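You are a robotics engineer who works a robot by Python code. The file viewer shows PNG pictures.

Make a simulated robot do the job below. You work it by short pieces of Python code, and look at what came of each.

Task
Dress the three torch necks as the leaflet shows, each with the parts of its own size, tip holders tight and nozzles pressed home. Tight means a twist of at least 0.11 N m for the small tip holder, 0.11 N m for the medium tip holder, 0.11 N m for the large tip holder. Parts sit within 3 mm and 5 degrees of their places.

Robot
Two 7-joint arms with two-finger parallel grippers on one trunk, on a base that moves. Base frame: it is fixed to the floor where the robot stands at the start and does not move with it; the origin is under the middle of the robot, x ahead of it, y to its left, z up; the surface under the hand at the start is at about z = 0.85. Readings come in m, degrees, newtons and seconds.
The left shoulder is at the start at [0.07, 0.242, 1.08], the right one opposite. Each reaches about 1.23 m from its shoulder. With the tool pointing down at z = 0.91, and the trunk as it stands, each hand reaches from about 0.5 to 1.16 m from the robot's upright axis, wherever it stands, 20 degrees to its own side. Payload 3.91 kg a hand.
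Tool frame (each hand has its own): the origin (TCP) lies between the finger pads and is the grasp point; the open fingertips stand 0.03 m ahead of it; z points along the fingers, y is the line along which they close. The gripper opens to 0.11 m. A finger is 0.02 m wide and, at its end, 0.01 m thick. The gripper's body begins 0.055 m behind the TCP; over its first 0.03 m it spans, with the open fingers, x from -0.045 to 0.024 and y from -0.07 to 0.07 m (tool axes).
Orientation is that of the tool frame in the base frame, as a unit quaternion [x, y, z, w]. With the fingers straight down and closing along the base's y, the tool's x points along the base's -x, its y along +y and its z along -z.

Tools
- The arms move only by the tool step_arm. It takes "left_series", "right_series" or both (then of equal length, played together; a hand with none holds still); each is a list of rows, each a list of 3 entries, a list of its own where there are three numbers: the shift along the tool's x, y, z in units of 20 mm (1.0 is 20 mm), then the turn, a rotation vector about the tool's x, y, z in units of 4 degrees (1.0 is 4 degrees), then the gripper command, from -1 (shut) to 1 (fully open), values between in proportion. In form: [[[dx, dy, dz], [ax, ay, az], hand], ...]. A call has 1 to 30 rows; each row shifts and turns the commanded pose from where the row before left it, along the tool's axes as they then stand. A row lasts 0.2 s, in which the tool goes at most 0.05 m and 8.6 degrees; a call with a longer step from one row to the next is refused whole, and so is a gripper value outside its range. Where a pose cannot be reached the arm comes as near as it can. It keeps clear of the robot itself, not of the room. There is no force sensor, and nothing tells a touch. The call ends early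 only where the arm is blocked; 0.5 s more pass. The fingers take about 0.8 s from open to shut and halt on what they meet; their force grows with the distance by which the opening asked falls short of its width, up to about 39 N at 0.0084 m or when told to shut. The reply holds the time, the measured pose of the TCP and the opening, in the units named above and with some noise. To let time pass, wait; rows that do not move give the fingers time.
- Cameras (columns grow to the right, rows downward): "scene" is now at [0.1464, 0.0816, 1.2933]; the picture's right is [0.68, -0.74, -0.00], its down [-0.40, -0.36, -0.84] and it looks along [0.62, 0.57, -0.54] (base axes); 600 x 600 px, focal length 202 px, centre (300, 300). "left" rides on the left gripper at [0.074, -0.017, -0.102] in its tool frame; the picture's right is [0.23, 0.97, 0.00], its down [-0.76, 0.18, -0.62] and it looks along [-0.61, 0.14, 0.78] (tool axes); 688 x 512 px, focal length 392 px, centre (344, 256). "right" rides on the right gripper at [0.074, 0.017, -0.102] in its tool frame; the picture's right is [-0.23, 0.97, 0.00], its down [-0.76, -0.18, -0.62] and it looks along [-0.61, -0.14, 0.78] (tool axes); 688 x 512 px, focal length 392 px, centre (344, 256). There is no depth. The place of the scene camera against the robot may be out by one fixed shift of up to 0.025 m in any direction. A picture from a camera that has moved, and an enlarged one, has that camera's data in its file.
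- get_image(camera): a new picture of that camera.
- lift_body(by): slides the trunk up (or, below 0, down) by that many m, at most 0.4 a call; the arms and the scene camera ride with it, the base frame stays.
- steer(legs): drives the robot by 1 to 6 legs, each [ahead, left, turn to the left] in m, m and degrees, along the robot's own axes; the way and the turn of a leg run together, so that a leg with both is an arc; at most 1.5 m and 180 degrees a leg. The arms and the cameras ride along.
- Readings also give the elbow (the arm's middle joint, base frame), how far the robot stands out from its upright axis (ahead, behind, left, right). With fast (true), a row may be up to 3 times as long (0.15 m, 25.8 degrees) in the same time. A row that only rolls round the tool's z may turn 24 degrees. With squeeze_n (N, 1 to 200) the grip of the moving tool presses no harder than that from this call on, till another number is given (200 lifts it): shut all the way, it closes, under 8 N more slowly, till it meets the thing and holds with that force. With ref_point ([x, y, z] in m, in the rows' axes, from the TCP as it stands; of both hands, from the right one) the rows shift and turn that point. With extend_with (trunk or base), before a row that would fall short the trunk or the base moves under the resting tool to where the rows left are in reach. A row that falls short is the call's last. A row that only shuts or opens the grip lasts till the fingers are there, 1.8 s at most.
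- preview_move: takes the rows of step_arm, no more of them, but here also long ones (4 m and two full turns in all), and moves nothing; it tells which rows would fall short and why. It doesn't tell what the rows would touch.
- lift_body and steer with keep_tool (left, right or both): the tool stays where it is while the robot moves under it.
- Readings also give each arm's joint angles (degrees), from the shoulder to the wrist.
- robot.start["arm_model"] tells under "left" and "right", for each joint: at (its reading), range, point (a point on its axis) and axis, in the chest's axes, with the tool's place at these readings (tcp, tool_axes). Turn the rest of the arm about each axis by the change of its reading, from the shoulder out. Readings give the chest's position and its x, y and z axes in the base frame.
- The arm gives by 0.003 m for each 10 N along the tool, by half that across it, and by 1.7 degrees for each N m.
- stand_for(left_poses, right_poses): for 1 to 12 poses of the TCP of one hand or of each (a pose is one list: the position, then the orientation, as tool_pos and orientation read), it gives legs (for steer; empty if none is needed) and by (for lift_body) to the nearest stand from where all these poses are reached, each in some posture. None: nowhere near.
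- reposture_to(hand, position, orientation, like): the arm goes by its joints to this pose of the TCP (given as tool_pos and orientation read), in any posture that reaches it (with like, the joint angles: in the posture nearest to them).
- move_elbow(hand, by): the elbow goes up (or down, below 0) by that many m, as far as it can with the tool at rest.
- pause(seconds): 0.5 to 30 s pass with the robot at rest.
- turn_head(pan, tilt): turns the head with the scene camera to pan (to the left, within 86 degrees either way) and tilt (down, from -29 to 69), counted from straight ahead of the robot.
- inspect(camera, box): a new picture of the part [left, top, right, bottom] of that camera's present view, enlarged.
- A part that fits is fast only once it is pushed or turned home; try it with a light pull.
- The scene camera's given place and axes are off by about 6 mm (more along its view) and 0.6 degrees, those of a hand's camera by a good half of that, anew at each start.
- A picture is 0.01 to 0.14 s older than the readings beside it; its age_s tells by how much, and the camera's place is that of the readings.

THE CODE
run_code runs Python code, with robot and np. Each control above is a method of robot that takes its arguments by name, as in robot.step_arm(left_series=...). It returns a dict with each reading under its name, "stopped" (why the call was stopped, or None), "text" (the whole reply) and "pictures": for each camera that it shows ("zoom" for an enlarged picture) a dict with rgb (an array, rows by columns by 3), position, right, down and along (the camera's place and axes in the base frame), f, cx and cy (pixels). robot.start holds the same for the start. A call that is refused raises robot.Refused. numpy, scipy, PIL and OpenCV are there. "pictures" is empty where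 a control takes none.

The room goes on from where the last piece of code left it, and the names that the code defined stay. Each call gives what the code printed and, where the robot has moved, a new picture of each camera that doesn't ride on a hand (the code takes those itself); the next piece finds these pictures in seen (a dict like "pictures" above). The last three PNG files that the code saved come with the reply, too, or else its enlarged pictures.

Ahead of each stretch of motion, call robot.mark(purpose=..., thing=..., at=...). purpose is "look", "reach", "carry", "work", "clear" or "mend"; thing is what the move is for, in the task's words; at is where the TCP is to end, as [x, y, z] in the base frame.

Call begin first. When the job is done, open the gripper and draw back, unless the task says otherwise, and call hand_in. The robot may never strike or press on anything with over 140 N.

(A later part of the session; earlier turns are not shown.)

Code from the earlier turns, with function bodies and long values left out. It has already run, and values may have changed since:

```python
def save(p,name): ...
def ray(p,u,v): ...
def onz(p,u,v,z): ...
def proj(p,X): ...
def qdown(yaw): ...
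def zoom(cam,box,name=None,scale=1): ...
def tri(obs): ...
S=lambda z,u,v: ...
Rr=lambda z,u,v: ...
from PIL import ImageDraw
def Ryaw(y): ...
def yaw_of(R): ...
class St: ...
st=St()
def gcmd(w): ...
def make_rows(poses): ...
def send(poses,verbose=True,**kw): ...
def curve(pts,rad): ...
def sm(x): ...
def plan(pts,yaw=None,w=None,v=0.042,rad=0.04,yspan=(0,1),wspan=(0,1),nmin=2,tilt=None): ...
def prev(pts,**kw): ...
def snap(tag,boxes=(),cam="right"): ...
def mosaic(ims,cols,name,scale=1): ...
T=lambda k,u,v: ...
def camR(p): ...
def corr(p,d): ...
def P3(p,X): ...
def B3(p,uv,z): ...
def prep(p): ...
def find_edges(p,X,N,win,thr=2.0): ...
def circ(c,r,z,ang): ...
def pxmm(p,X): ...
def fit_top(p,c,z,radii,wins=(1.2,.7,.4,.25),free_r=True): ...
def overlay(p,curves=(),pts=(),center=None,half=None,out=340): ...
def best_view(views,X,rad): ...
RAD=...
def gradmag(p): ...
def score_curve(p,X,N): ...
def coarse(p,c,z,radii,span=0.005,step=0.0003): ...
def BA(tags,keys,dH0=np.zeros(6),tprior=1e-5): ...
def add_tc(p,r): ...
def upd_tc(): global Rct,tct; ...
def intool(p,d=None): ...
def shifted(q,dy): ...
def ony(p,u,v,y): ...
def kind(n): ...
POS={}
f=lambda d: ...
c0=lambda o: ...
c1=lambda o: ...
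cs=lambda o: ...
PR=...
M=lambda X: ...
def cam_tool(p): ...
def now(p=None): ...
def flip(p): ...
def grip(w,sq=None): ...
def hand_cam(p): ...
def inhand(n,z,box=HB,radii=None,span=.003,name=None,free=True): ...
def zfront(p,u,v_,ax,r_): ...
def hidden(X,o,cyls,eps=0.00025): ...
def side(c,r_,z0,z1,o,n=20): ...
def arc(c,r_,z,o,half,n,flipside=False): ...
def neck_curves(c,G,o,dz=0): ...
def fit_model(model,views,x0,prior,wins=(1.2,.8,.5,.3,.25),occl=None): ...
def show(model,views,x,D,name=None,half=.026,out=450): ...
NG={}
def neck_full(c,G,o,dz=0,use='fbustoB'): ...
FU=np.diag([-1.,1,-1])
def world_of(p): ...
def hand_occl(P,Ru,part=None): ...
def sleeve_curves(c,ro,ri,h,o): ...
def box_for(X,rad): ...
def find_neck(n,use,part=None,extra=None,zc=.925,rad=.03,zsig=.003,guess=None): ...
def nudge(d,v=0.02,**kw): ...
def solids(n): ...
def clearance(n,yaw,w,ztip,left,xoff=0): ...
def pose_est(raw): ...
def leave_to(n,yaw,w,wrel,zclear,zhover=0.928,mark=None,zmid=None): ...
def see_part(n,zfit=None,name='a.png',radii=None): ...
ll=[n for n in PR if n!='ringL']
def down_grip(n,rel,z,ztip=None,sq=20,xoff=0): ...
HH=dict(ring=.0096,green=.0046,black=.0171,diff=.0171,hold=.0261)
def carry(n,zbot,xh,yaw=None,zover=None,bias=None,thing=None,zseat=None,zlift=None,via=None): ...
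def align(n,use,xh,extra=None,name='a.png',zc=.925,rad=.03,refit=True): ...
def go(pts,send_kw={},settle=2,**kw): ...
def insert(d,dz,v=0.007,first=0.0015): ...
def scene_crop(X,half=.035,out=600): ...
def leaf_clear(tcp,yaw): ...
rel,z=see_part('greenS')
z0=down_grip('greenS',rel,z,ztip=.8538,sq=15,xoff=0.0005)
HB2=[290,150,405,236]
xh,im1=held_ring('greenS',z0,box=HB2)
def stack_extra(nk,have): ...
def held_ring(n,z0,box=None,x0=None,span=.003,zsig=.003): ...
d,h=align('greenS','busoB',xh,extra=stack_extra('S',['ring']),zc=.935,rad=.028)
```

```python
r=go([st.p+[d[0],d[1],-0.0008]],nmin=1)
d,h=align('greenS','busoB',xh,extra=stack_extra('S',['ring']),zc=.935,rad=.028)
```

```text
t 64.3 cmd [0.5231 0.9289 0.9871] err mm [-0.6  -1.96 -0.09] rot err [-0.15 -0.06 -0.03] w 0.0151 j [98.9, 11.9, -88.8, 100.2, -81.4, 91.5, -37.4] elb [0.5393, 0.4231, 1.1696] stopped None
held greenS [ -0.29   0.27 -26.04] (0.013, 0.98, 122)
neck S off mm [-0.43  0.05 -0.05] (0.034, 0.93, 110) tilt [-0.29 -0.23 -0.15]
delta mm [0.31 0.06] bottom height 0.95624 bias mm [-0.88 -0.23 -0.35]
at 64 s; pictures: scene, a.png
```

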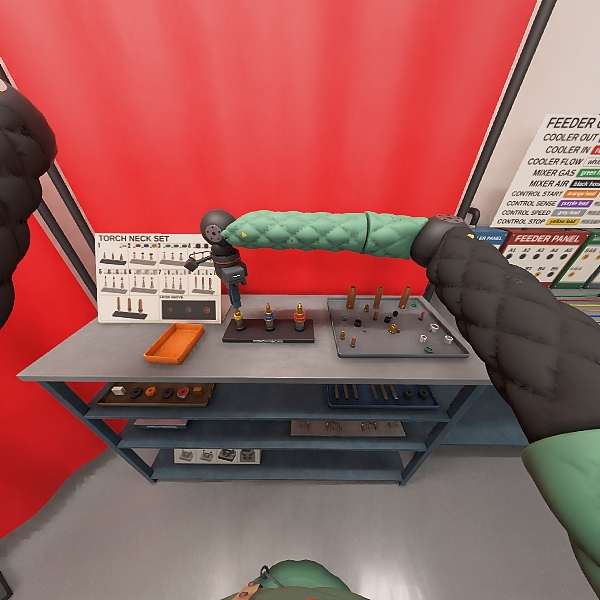

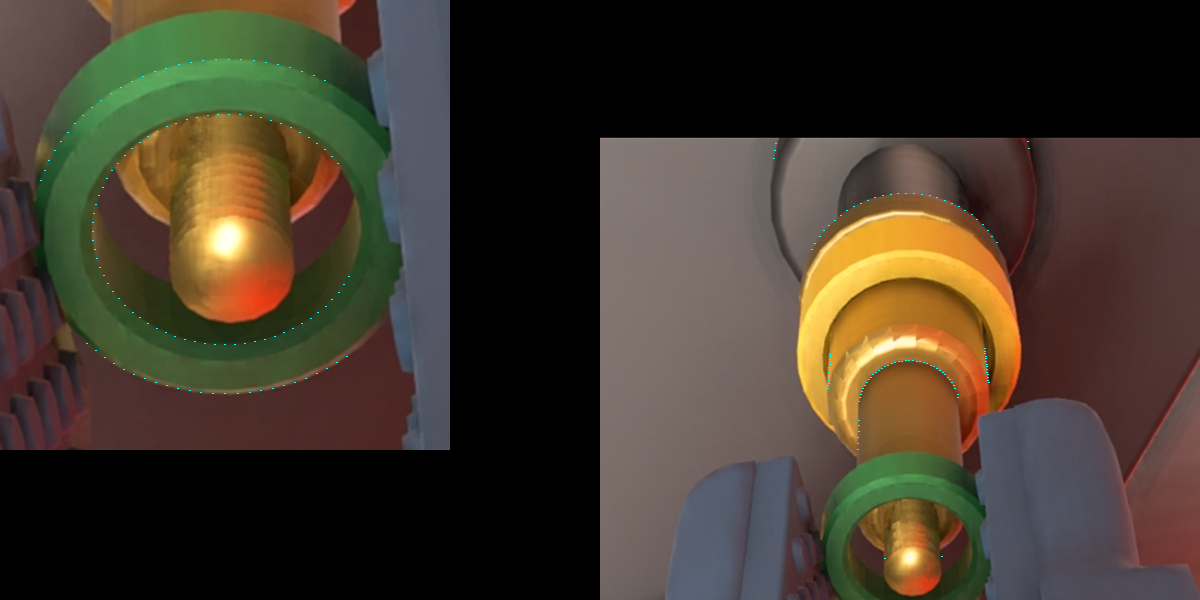

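```python
r=go([st.p+[0.0001,0,0.9326-h]],v=0.006)
d,h=align('greenS','svoB',xh,extra=stack_extra('S',['ring']),zc=.935,rad=.03)
```

```text
t 66.2 cmd [0.5232 0.9289 0.9634] err mm [-1.4  -1.26  0.86] rot err [-0.15 -0.06 -0.03] w 0.0151 j [97.6, 12.0, -89.8, 100.7, -83.0, 90.4, -37.2] elb [0.5429, 0.4244, 1.1522] stopped None
held greenS [ -1.23   0.51 -24.28] (0.036, 0.86, 101)
neck S off mm [-0.14 -2.59 -0.02] (0.057, 0.8, 82) tilt [-0.25 -0.18 -0.1 ]
delta mm [ 1.17 -1.6 ] bottom height 0.93233 bias mm [-1.82  1.41 -0.62]
at 66 s; pictures: scene, a.png
```

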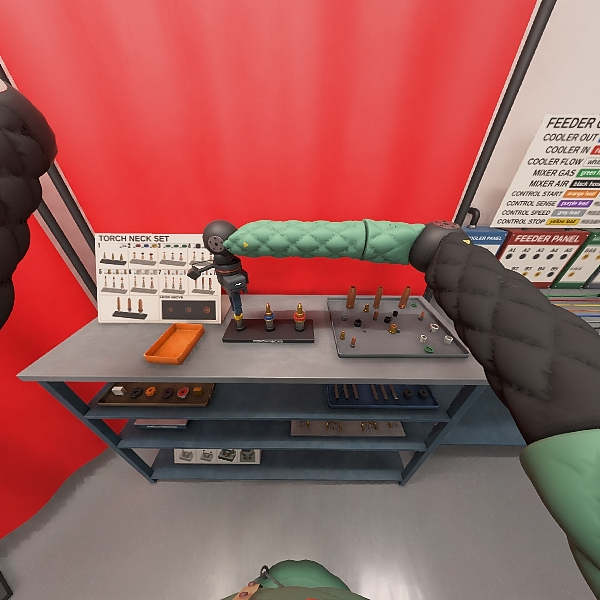

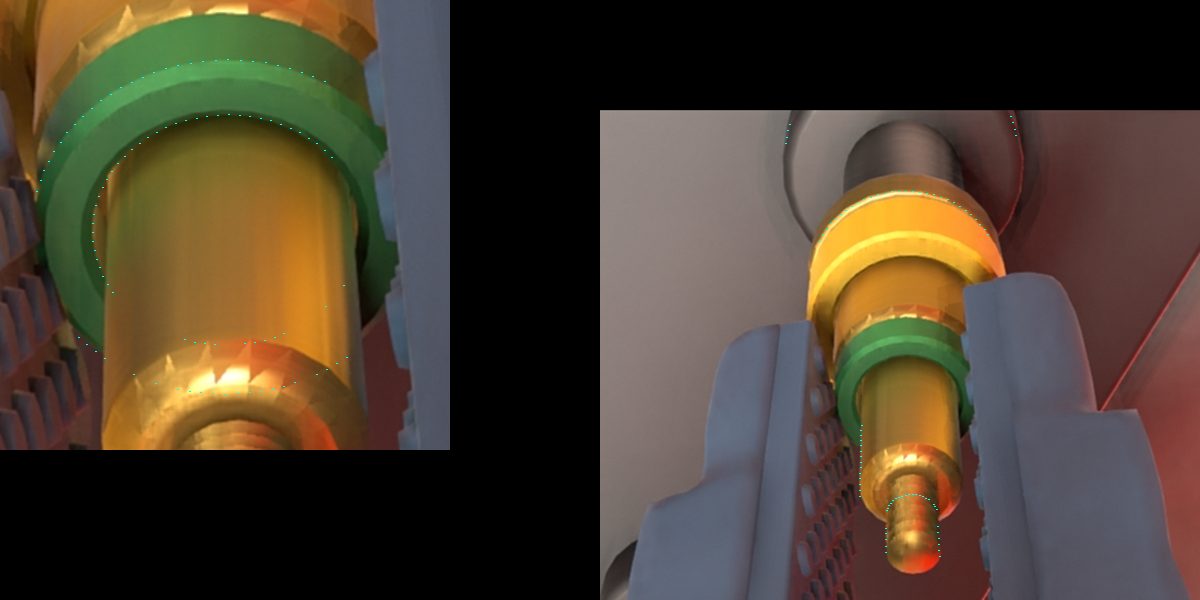

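```python
ll.remove('greenS')
print([(y,round(clearance('greenM',y,.029,.854,ll)[0]*1000,1),clearance('greenM',y,.029,.854,ll)[1]) for y in(-65,-70,-75,-80,-85,-90)])
r=leave_to('greenM',-80,.029,.025,1.002,mark=("small green ring","medium green ring"),zmid=1.02,zhover=.935)
rel,z=see_part('greenM')
scene_crop(np.r_[NG['S'][:2],.935],half=.04,out=500)[0].save('b.png')
```

```text
[(-65, np.float64(9.2), 'rim'), (-70, np.float64(9.5), 'rim'), (-75, np.float64(10.1), 'rim'), (-80, np.float64(10.9), 'rim'), (-85, np.float64(10.4), 'rim'), (-90, np.float64(9.8), 'rim')]
t 67.0 cmd [0.5232 0.9289 0.9634] err mm [-1.6  -0.56 -1.24] rot err [-0.04 -0.11 -0.03] w 0.0247 j [97.4, 12.0, -89.8, 100.7, -83.1, 90.2, -37.2] elb [0.5436, 0.4229, 1.1491] stopped None
t 73.1 cmd [0.7665 0.3246 0.9335] err mm [ 0.48 -2.17  1.1 ] rot err [-0.07 -0.09  0.14] w 0.0285 j [96.2, 61.1, -92.5, 95.0, -87.2, 92.3, -57.3] elb [0.3664, 0.0103, 1.1092] stopped None
part greenM [0.7686 0.3228 0.8583] map [0.7665 0.3246 0.8581] z est [0.9346 0.9353 0.9336 0.9352] 0.9346 rel mm [1.8  1.03] (0.028, 0.95, 178) tilt [-0.23 -0.15  0.28]
at 73 s; pictures: scene, a.png, b.png
```

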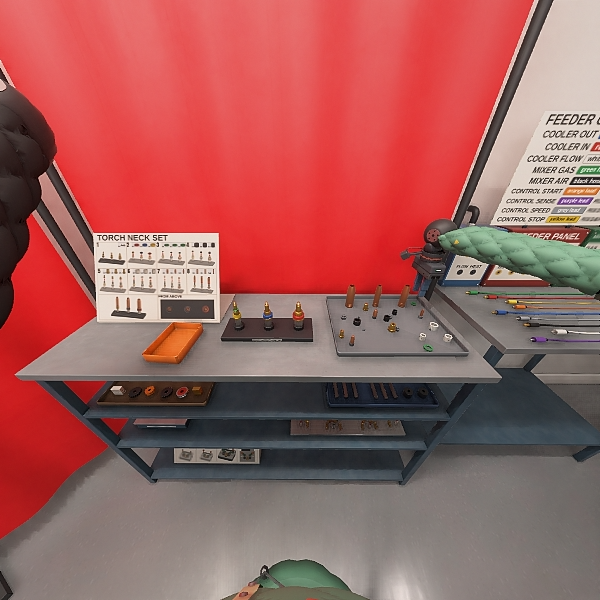

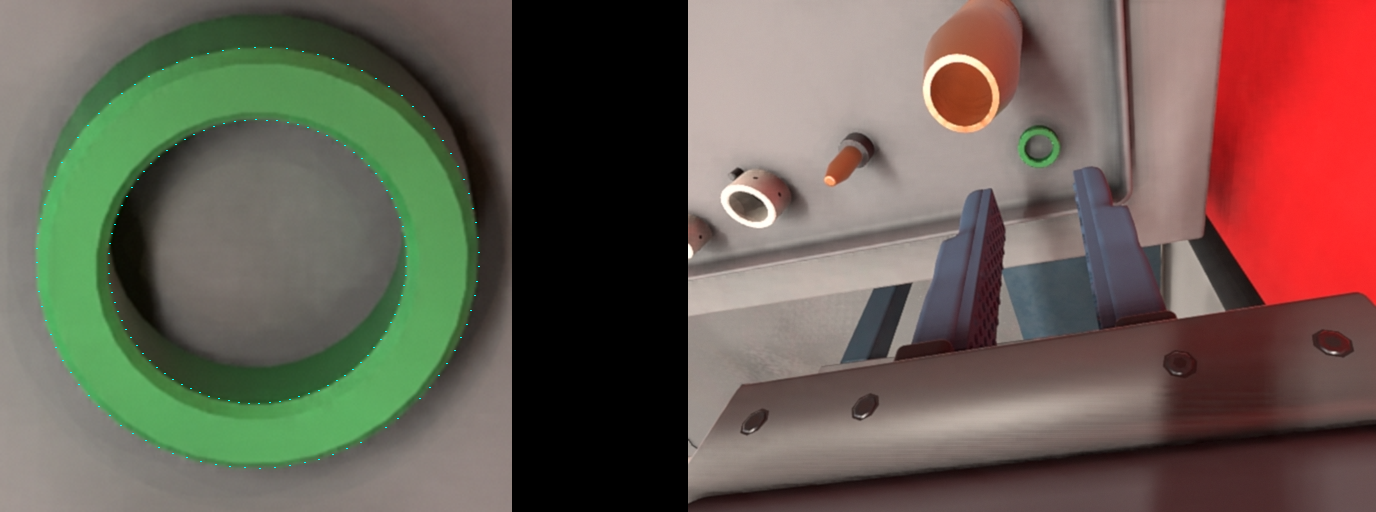

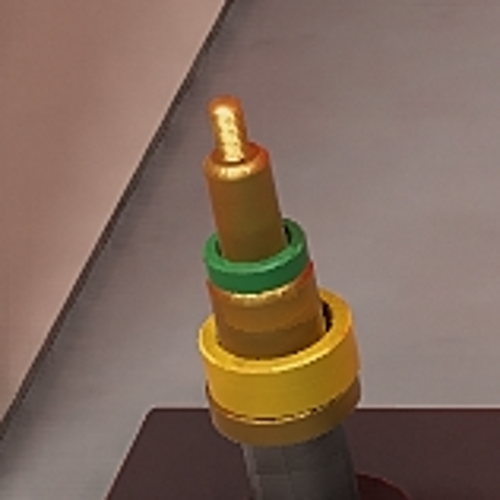

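```python
im,zsn=scene_crop(np.r_[st.p[:2]+[0,.02],.98],half=.14,out=900)
P,R=now(); Ru=R@FU
d_=ImageDraw.Draw(im); c=P3(zsn,np.r_[st.p[:2]+[0,.02],.98])[0]; hf=.14*1000*pxmm(zsn,np.r_[st.p[:2]+[0,.02],.98]); x0,y0=int(c[0]-hf),int(c[1]-hf); sc=900/int(2*hf)
for X in [P+Ru@np.array(q) for q in([-.074,.017,.102],[-.052,-.013,.0577],[-.052,-.013,.07],[0,0,-.03])]+[POS['nozM']]:
    u,v_=(P3(zsn,X)[0]-[x0,y0])*sc; d_.ellipse([u-3,v_-3,u+3,v_+3],outline='cyan')
im.save('a.png')
```

```text
at 73 s; pictures: a.png
```

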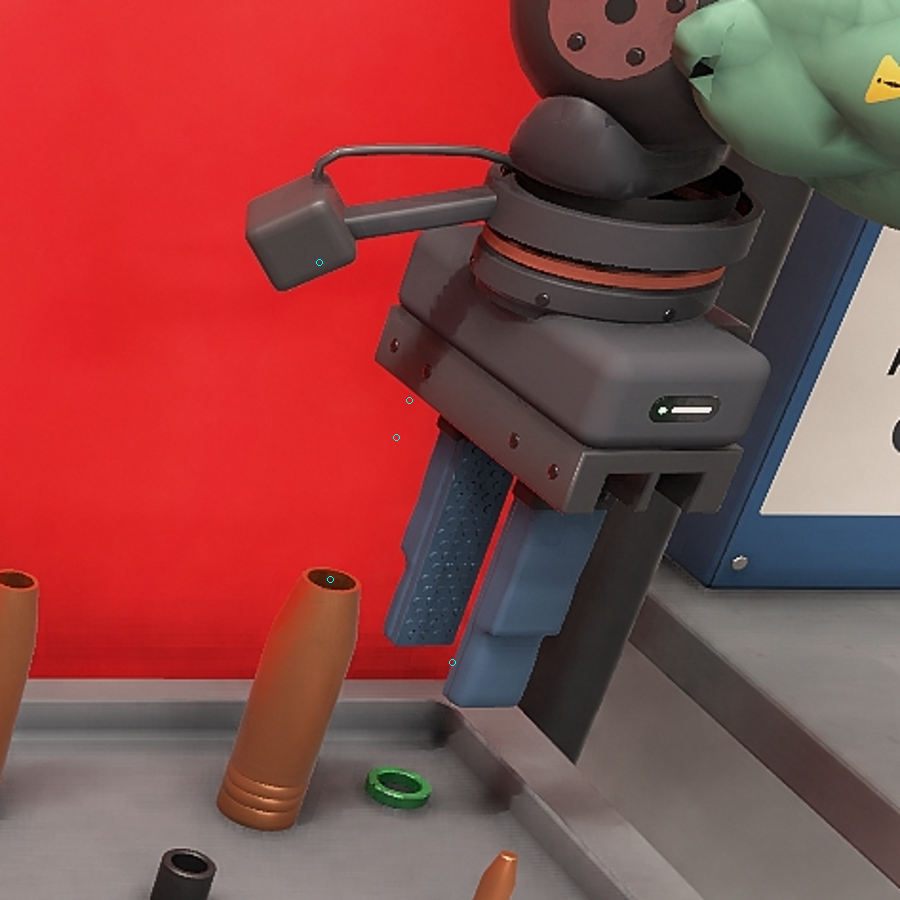

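```python
z0=down_grip('greenM',rel,z,ztip=.8538,sq=15)
xh,im1=held_ring('greenM',z0); mosaic([im1,robot.get_image(camera="right")['pictures']['right']['rgb']],2,'a.png'); print(z0)
```

```text
t 74.8 cmd [0.7683 0.3256 0.8827] err mm [-1.32 -0.8   1.63] rot err [-0.07 -0.09  0.14] w 0.0284 j [92.6, 61.0, -93.2, 94.9, -89.2, 88.7, -57.3] elb [0.3728, 0.0114, 1.0864] stopped None
t 75.8 cmd [0.7683 0.3256 0.8827] err mm [-1.32 -0.6   1.73] rot err [0.07 0.09 0.14] w 0.0177 j [92.6, 61.0, -93.1, 94.9, -89.1, 88.7, -57.3] elb [0.3728, 0.0114, 1.0864] stopped None
held greenM [  0.07   0.33 -25.76] (0.028, 0.99, 121)
-0.0262
at 76 s; pictures: scene, a.png
```

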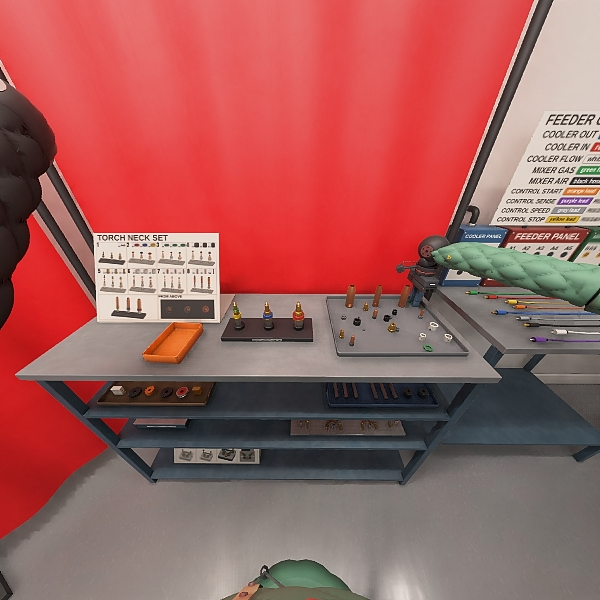

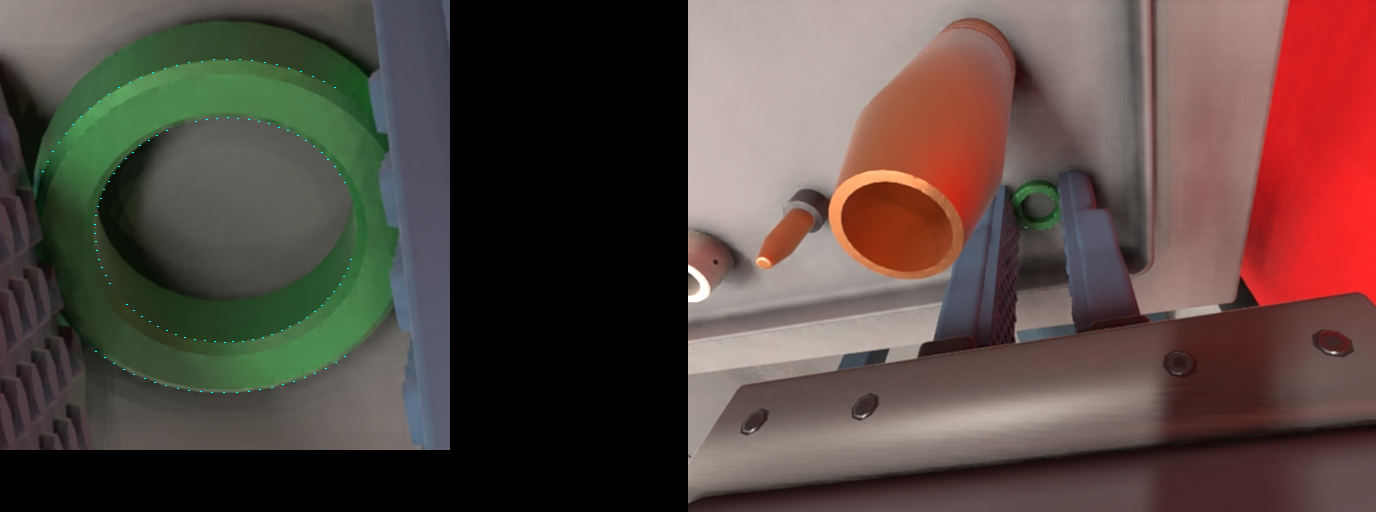

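```python
NB_=np.array([-0.0011,-0.0003,0.0])
r=carry('greenM',0.9580,xh,yaw=-35,thing="medium green ring",zseat=.933)
d,h=align('greenM','bustoB',xh,extra=stack_extra('M',['ring']),zc=.938,rad=.03)
```

```text
t 81.5 cmd [0.537  0.8347 0.9884] err mm [-1.67  0.15  0.64] rot err [-0.22  0.07 -0.17] w 0.0177 j [98.8, 21.8, -88.1, 107.7, -81.1, 92.4, -49.6] elb [0.5329, 0.3305, 1.1593] stopped None
held greenM [  0.09   0.28 -25.75] (0.027, 0.99, 124)
neck M off mm [ 1.56 -1.18 -0.09] (0.031, 0.95, 155) tilt [-0.23 -0.12 -0.14]
delta mm [ 0.42 -1.15] bottom height 0.95846 bias mm [-1.58  0.98  0.46]
at 82 s; pictures: scene, a.png
```

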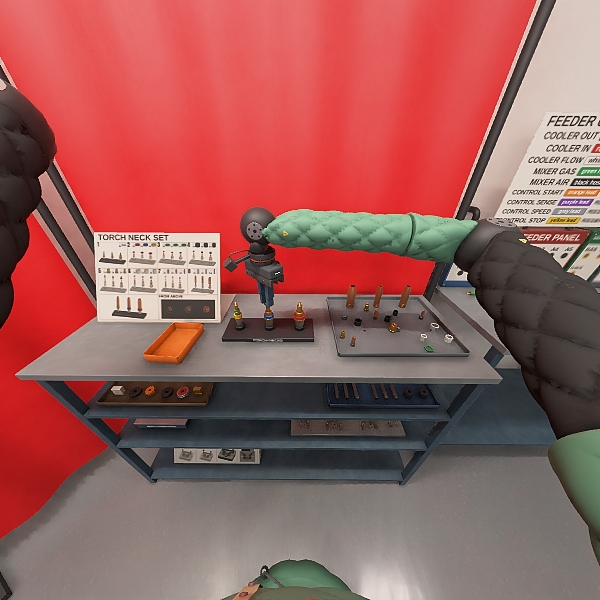

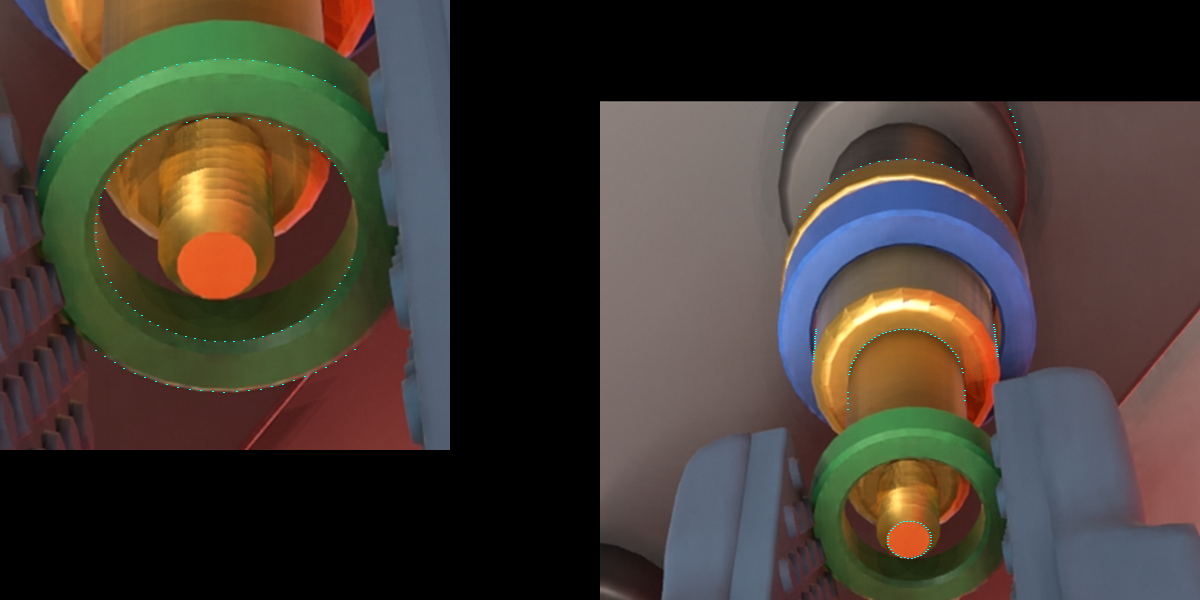

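```python
def insert(d,dz,v=0.006,first=0.0015):
    p1=st.p+[d[0],d[1],-first]; p0=st.p.copy(); R=st.R.copy(); w=st.w
    st.p=p1; poses,yaw=plan([p0+[d[0],d[1],dz]],v=v); st.p=p0
    return send([(p1,R,w)]+poses+[poses[-1]])
def look_held(name='a.png',box=[260,110,432,238],X=None):
    ims=[zoom("right",box)['rgb']]
    if X is not None: ims.append(scene_crop(X,half=.035,out=512)[0])
    mosaic(ims,2,name)
r=insert(d,0.9326-h)
look_held(X=np.r_[NG['M'][:2],.935])
```

```text
t 83.6 cmd [0.5374 0.8335 0.9625] err mm [-2.2  -0.2   2.61] rot err [ 0.11 -0.03 -0.17] w 0.0176 j [97.6, 22.1, -89.7, 108.3, -82.8, 90.6, -49.6] elb [0.5398, 0.329, 1.1502] stopped None
at 84 s; pictures: scene, a.png
```

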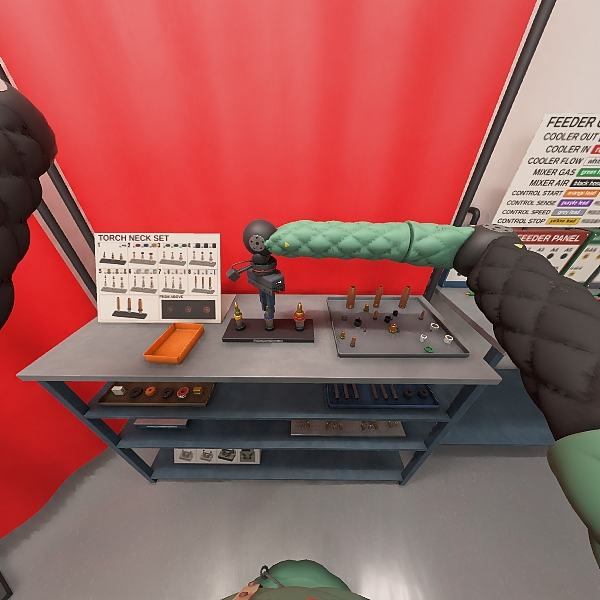

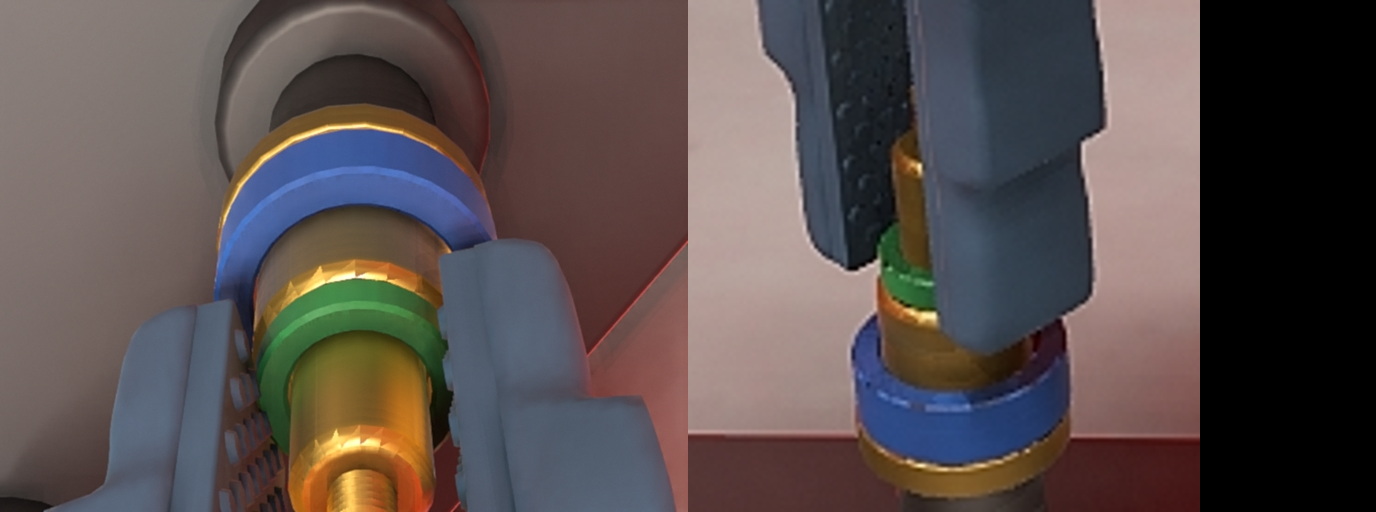

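```python
ll.remove('greenM')
r=leave_to('greenL',8.8,.034,.029,1.002,mark=("medium green ring","large green ring"),zmid=.98)
rel,z=see_part('greenL')
scene_crop(np.r_[NG['M'][:2],.935],half=.04,out=500)[0].save('b.png')
```

```text
t 84.7 cmd [0.5374 0.8335 0.9625] err mm [-1.5  -0.1  -0.39] rot err [ 0.03  0.11 -0.17] w 0.0285 j [97.6, 22.1, -89.8, 108.4, -82.8, 90.6, -49.6] elb [0.5382, 0.3278, 1.1469] stopped None
t 89.7 cmd [0.5287 0.356  0.9265] err mm [-0.35 -1.01  0.3 ] rot err [0.11 0.01 0.03] w 0.0335 j [91.4, 75.8, -86.5, 128.6, -87.0, 93.3, -126.9] elb [0.2555, -0.0683, 1.0851] stopped None
part greenL [0.5283 0.356  0.8568] map [0.5287 0.356  0.8576] z est [0.9268 0.9262 0.9265 0.9282] 0.927 rel mm [1.24 0.26] (0.015, 0.96, 179) tilt [ 0.05 -0.07 -0.05]
at 90 s; pictures: scene, a.png, b.png
```

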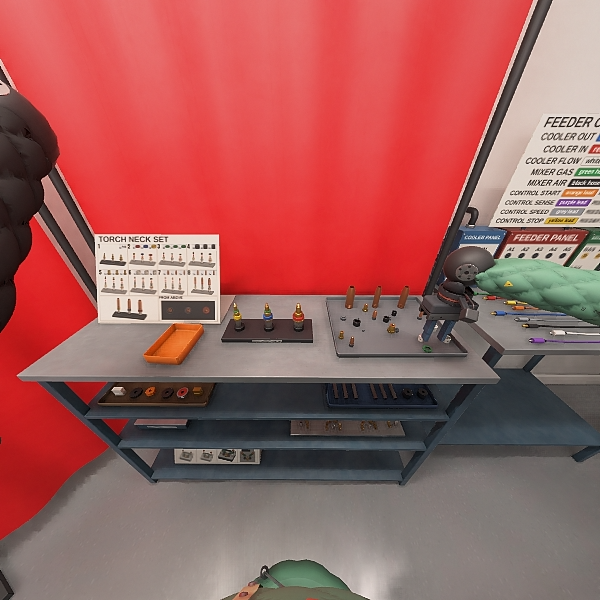

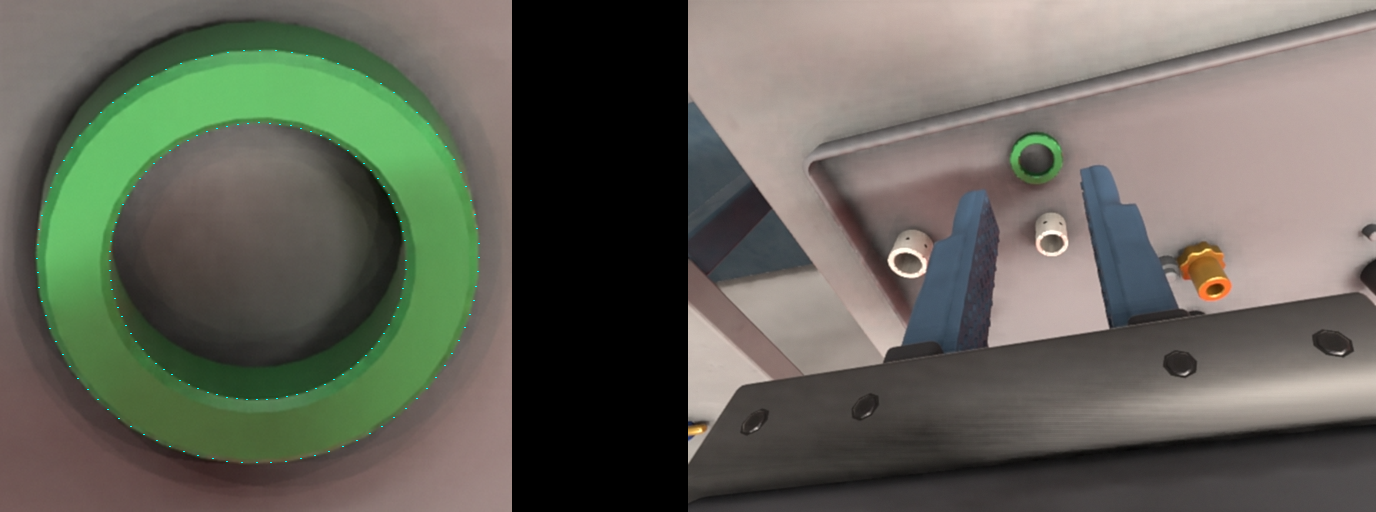

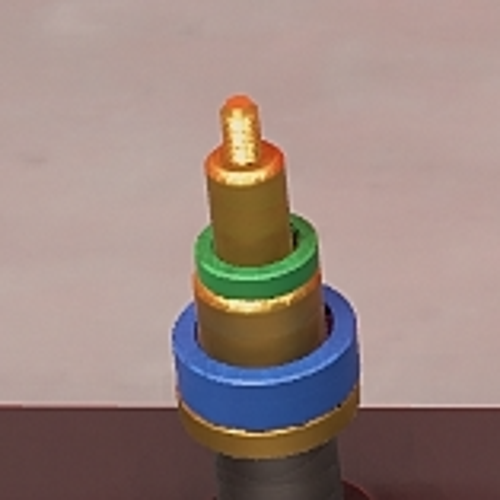

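```python
z0=down_grip('greenL',rel,z,ztip=.8538,sq=15)
xh,im1=held_ring('greenL',z0); print(z0); im1.save('b.png')
assert abs(xh[2]-z0)<.0015 and abs(xh[0])<.003 and .021<st.last['right_gripper_width']<.025
NB_=np.array([-0.0010,0.0002,0.0005])
r=carry('greenL',0.9580,xh,thing="large green ring",zseat=.933)
d,h=align('greenL','bustoB',xh,extra=stack_extra('L',['ring']),zc=.938,rad=.032)
```

```text
t 91.0 cmd [0.5299 0.3563 0.8833] err mm [-0.29  0.83  1.5 ] rot err [0.11 0.01 0.03] w 0.0336 j [87.8, 75.7, -87.9, 128.5, -90.8, 90.1, -127.0] elb [0.2543, -0.0669, 1.0778] stopped None
t 92.3 cmd [0.5299 0.3563 0.8833] err mm [-0.59  0.53  1.5 ] rot err [0.   0.   0.03] w 0.0231 j [87.7, 75.7, -87.9, 128.5, -90.7, 90.1, -127.0] elb [0.2543, -0.0669, 1.0778] stopped None
held greenL [ -0.68   0.24 -26.16] (0.014, 0.99, 146)
-0.0262
t 97.2 cmd [0.5515 0.7398 0.9883] err mm [-0.25 -3.14  0.54] rot err [-0.24  0.1  -0.08] w 0.0231 j [96.8, 32.1, -86.2, 113.7, -82.1, 94.3, -97.7] elb [0.5144, 0.235, 1.1415] stopped None
held greenL [ -0.59   0.23 -26.28] (0.018, 0.98, 145)
neck L off mm [-1.21 -0.03 -1.03] (0.046, 0.94, 140) tilt [-0.06 -0.01  0.05]
delta mm [-0.59  2.07] bottom height 0.95799 bias mm [-0.42 -1.84  0.49]
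at 97 s; pictures: scene, b.png, a.png
```

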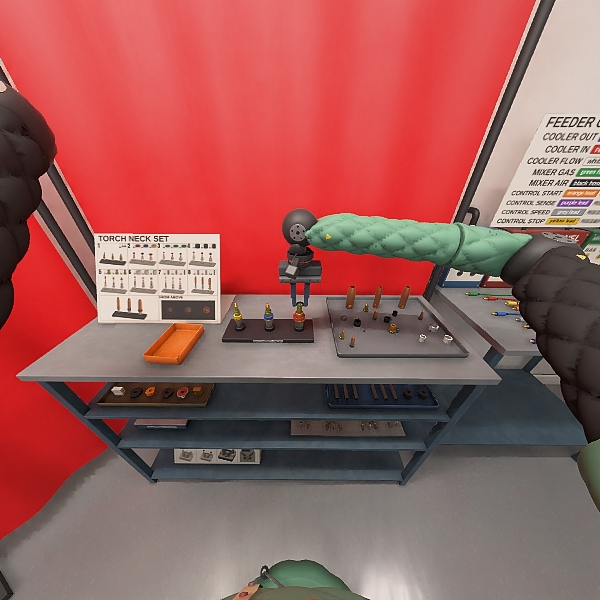

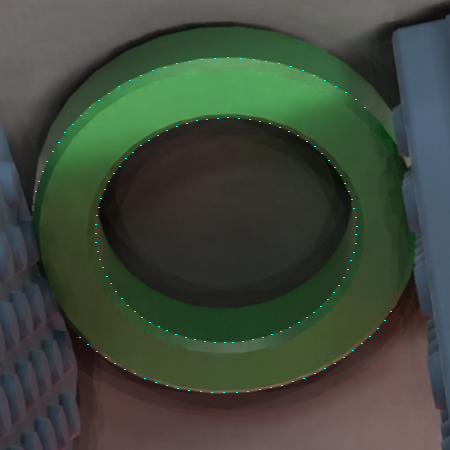

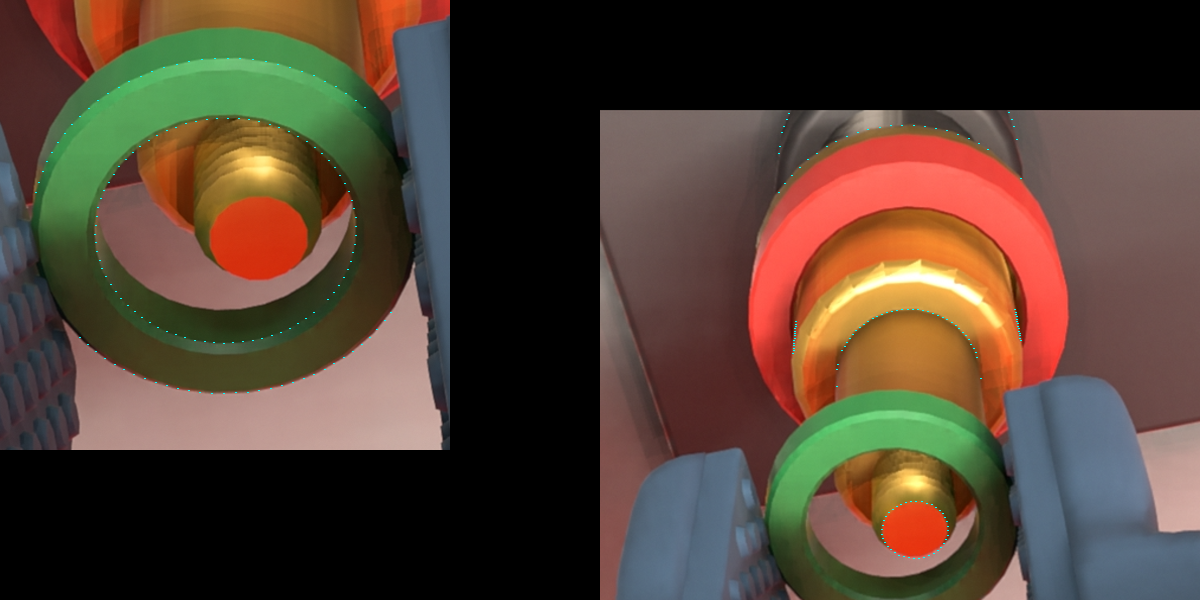

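```python
r=go([st.p+[d[0],d[1],-0.0015]],nmin=1)
d,h=align('greenL','bustoB',xh,extra=stack_extra('L',['ring']),zc=.938,rad=.032,refit=False,name='b.png')
if np.linalg.norm(d)<.0009:
    r=insert(d*.8,0.9322-h,first=.0005); look_held(X=np.r_[NG['L'][:2],.935])
```

```text
t 97.8 cmd [0.5509 0.7419 0.9868] err mm [-1.46 -1.81  0.24] rot err [-0.24  0.1  -0.08] w 0.0231 j [96.7, 31.9, -86.3, 113.6, -82.2, 94.3, -97.6] elb [0.5144, 0.2394, 1.141] stopped None
neck L off mm [-1.15  1.42  0.09] (0.045, 0.94, 142) tilt [0.01 0.03 0.06]
delta mm [ 0.28 -0.15] bottom height 0.95581 bias mm [-0.67 -1.73 -0.19]
t 99.7 cmd [0.5511 0.7418 0.9632] err mm [-1.38 -1.79 -0.06] rot err [ 0.    0.   -0.08] w 0.0231 j [95.3, 31.9, -87.2, 114.2, -84.2, 93.2, -97.3] elb [0.5146, 0.2364, 1.1292] stopped None
at 100 s; pictures: scene, b.png, a.png
```

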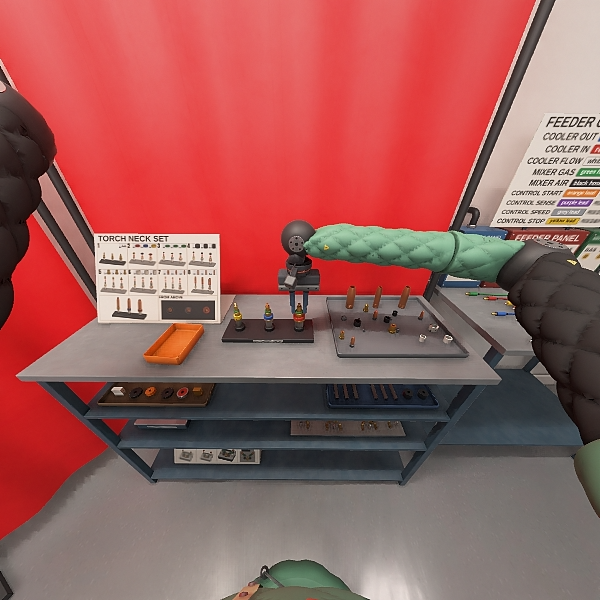

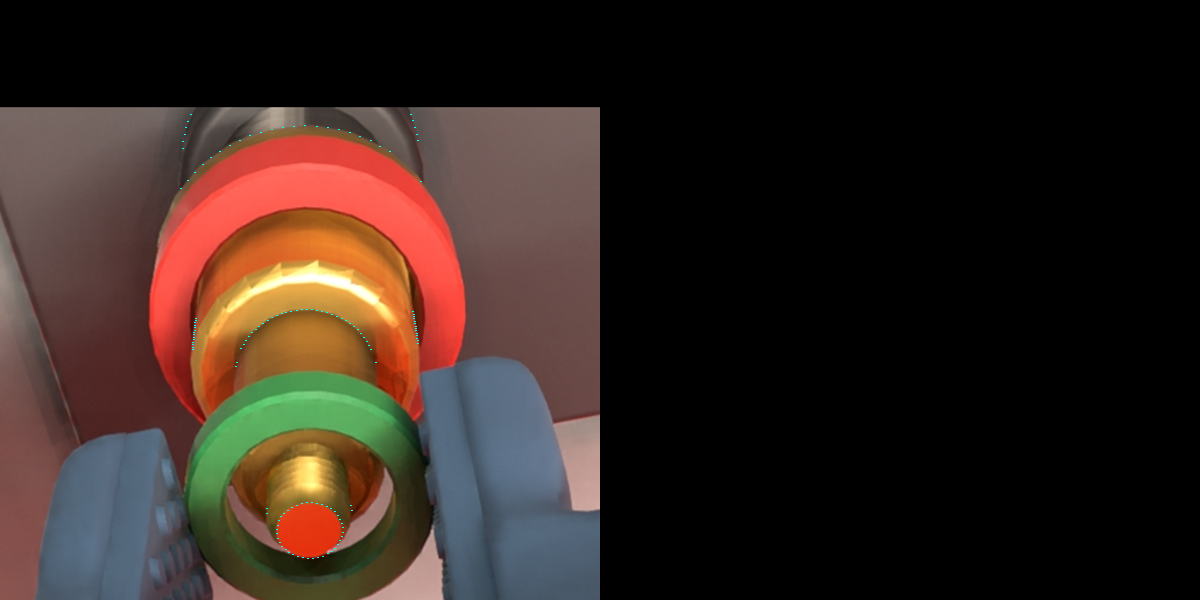

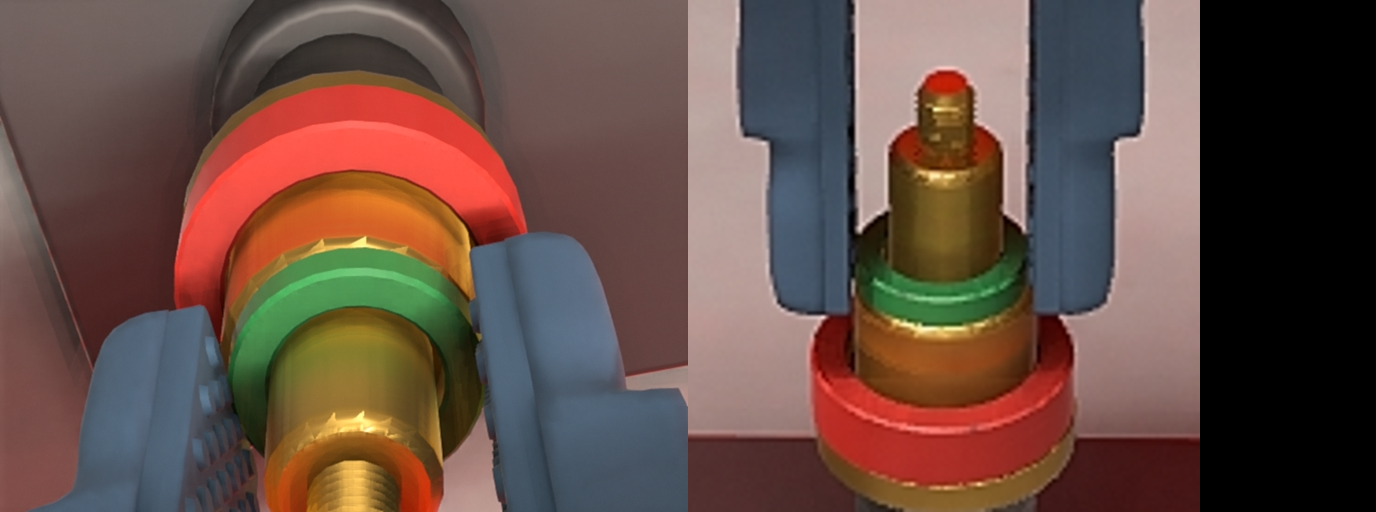

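```python
ll.remove('greenL')
for n,w in(('blackL',.034),('blackM',.029),('blackS',.025)):
    print(n,[(y,round(clearance(n,y,w,.8625,ll)[0]*1000,1),clearance(n,y,w,.8625,ll)[1]) for y in(-90,-75,-65,-55,-45,-30,-15,0,9,20)])
RAD.update(blackL=[.01205,.0081],blackM=[.0098,.0066],blackS=[.0079,.00545])
r=leave_to('blackL',8.8,.034,.034,1.002,mark=("large green ring","large black sleeve"),zmid=1.0)
rel,z=see_part('blackL')
```

```text
blackL [(-90, np.float64(6.0), 'pegB'), (-75, np.float64(4.5), 'pegC'), (-65, np.float64(5.3), 'pegC'), (-55, np.float64(5.7), 'pegC'), (-45, np.float64(5.3), 'pegC'), (-30, np.float64(4.8), 'pegC'), (-15, np.float64(9.9), 'pegC'), (0, np.float64(12.4), 'pegA'), (9, np.float64(15.1), 'pegA'), (20, np.float64(16.9), 'pegB')]
blackM [(-90, np.float64(-1.2), 'pegD'), (-75, 1.5, 'pegD'), (-65, np.float64(3.3), 'pegD'), (-55, np.float64(6.3), 'pegD'), (-45, np.float64(5.2), 'tipL'), (-30, np.float64(0.8), 'tipL'), (-15, np.float64(2.3), 'pegD'), (0, np.float64(0.4), 'pegD'), (9, np.float64(-2.0), 'pegD'), (20, np.float64(-2.4), 'pegD')]
blackS [(-90, np.float64(3.2), 'pegD'), (-75, 6.0, 'nozM'), (-65, np.float64(6.1), 'nozS'), (-55, 6.0, 'nozS'), (-45, 6.0, 'nozS'), (-30, 6.0, 'nozS'), (-15, 6.0, 'nozS'), (0, 6.0, 'nozS'), (9, np.float64(3.3), 'pegD'), (20, 1.5, 'pegD')]
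t 100.5 cmd [0.5511 0.7418 0.9632] err mm [-1.88 -1.49 -0.36] rot err [-0.01  0.11 -0.08] w 0.0344 j [95.2, 31.9, -87.2, 114.2, -84.2, 93.2, -97.3] elb [0.5147, 0.2416, 1.1263] stopped None
t 103.8 cmd [0.6136 0.552  0.9265] err mm [-3.58 -1.56  1.8 ] rot err [ 0.    0.   -0.08] w 0.0344 j [92.4, 51.1, -87.8, 116.3, -87.3, 92.9, -114.6] elb [0.4308, 0.0801, 1.096] stopped None
part blackL [0.6123 0.5531 0.8687] map [0.6136 0.552  0.8701] z est [0.9283 0.9263 0.9279 0.9282] 0.9277 rel mm [2.25 1.13] (0.023, 0.9, 176) tilt [-0.08 -0.16  0.06]
at 104 s; pictures: scene, a.png
```

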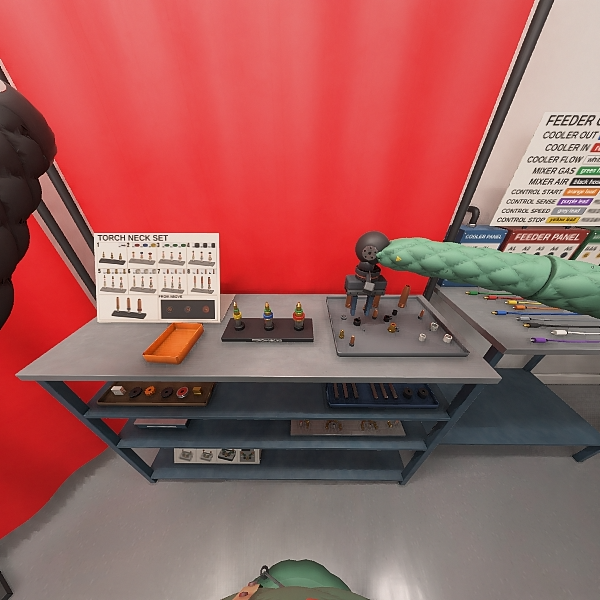

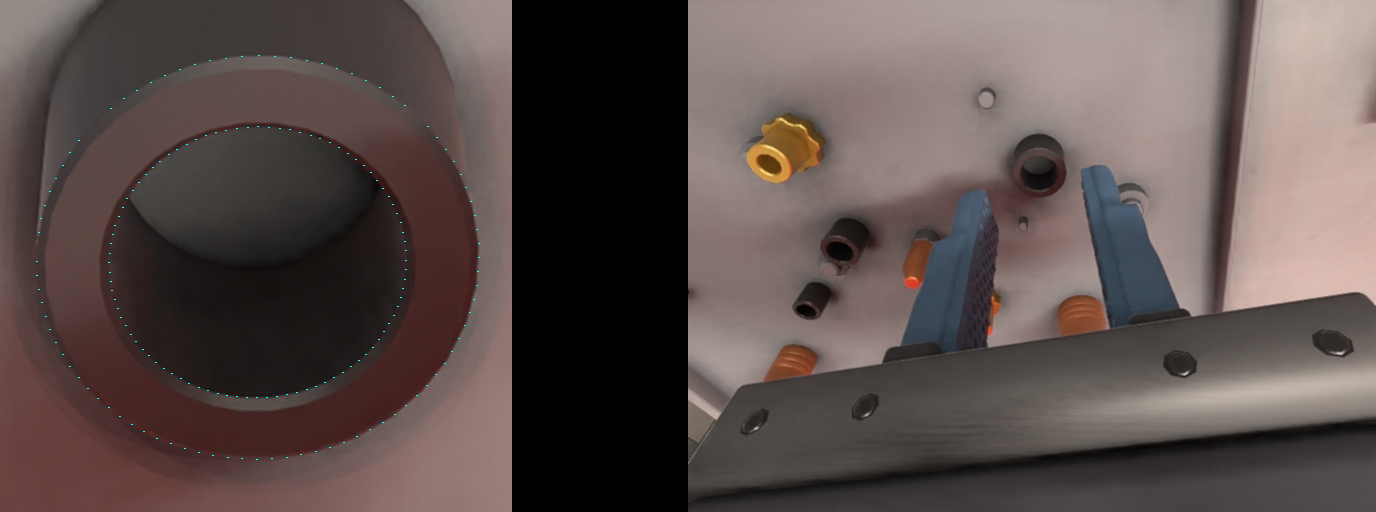

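```python
z0=down_grip('blackL',rel,z,ztip=.860,sq=15)
def held_sleeve(n,z0,x0=None,span=.003,zsig=.003,hsig=.002):
    ro,ri=RAD[n]; h0=HH[kind(n)]-.0004; pf=hand_cam(robot.get_image(camera="right")['pictures']['right'])
    u,v_=P3(pf,(np.array([0,0,z0]) if x0 is None else x0)-[0,0,h0/2])[0]; hh=max(43,pxmm(pf,[0,0,z0])*(ro*1000+h0*300+2)); hw=hh*688/512
    p=hand_cam(zoom("right",[u-hw,v_-hh,u+hw,v_+hh]))
    c=coarse(p,[0,0],z0,RAD[n],span=span) if x0 is None else x0[:2]
    def model(x,i,o):
        C=[arc(x,ro,x[2],o,178,100),arc(x,ri,x[2],o,178,80),arc(x,ro,x[2]-x[3],o,70,40)]
        return np.vstack([a for a,b in C]),np.vstack([b for a,b in C]),[]
    x,D,q=fit_model(model,[p],np.r_[c,z0,h0],np.array([.01,.01,zsig,hsig]),wins=(.6,.35,.25,.2),occl=hand_occl(np.zeros(3),np.eye(3)))
    print('held',n,(x*1000).round(2),q); return x[:3],show(model,[p],x,D)[0]
xh,im1=held_sleeve('blackL',z0); print(z0); im1.save('b.png')
```

```text
t 105.1 cmd [0.6158 0.5531 0.8888] err mm [-1.93 -0.99  0.44] rot err [-0.01  0.11 -0.08] w 0.0344 j [89.6, 51.0, -89.3, 116.0, -90.5, 90.4, -114.9] elb [0.4329, 0.0833, 1.0827] stopped None
t 106.3 cmd [0.6158 0.5531 0.8888] err mm [-1.93 -1.29  0.54] rot err [-0.23 -0.02  0.03] w 0.0231 j [89.6, 51.0, -89.3, 115.9, -90.4, 90.5, -114.9] elb [0.4329, 0.0833, 1.0827] stopped None
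held blackL [ -1.3    0.2  -20.08  16.72] (0.04, 0.89, 171)
-0.019899999999999918
at 106 s; pictures: scene, b.png
```

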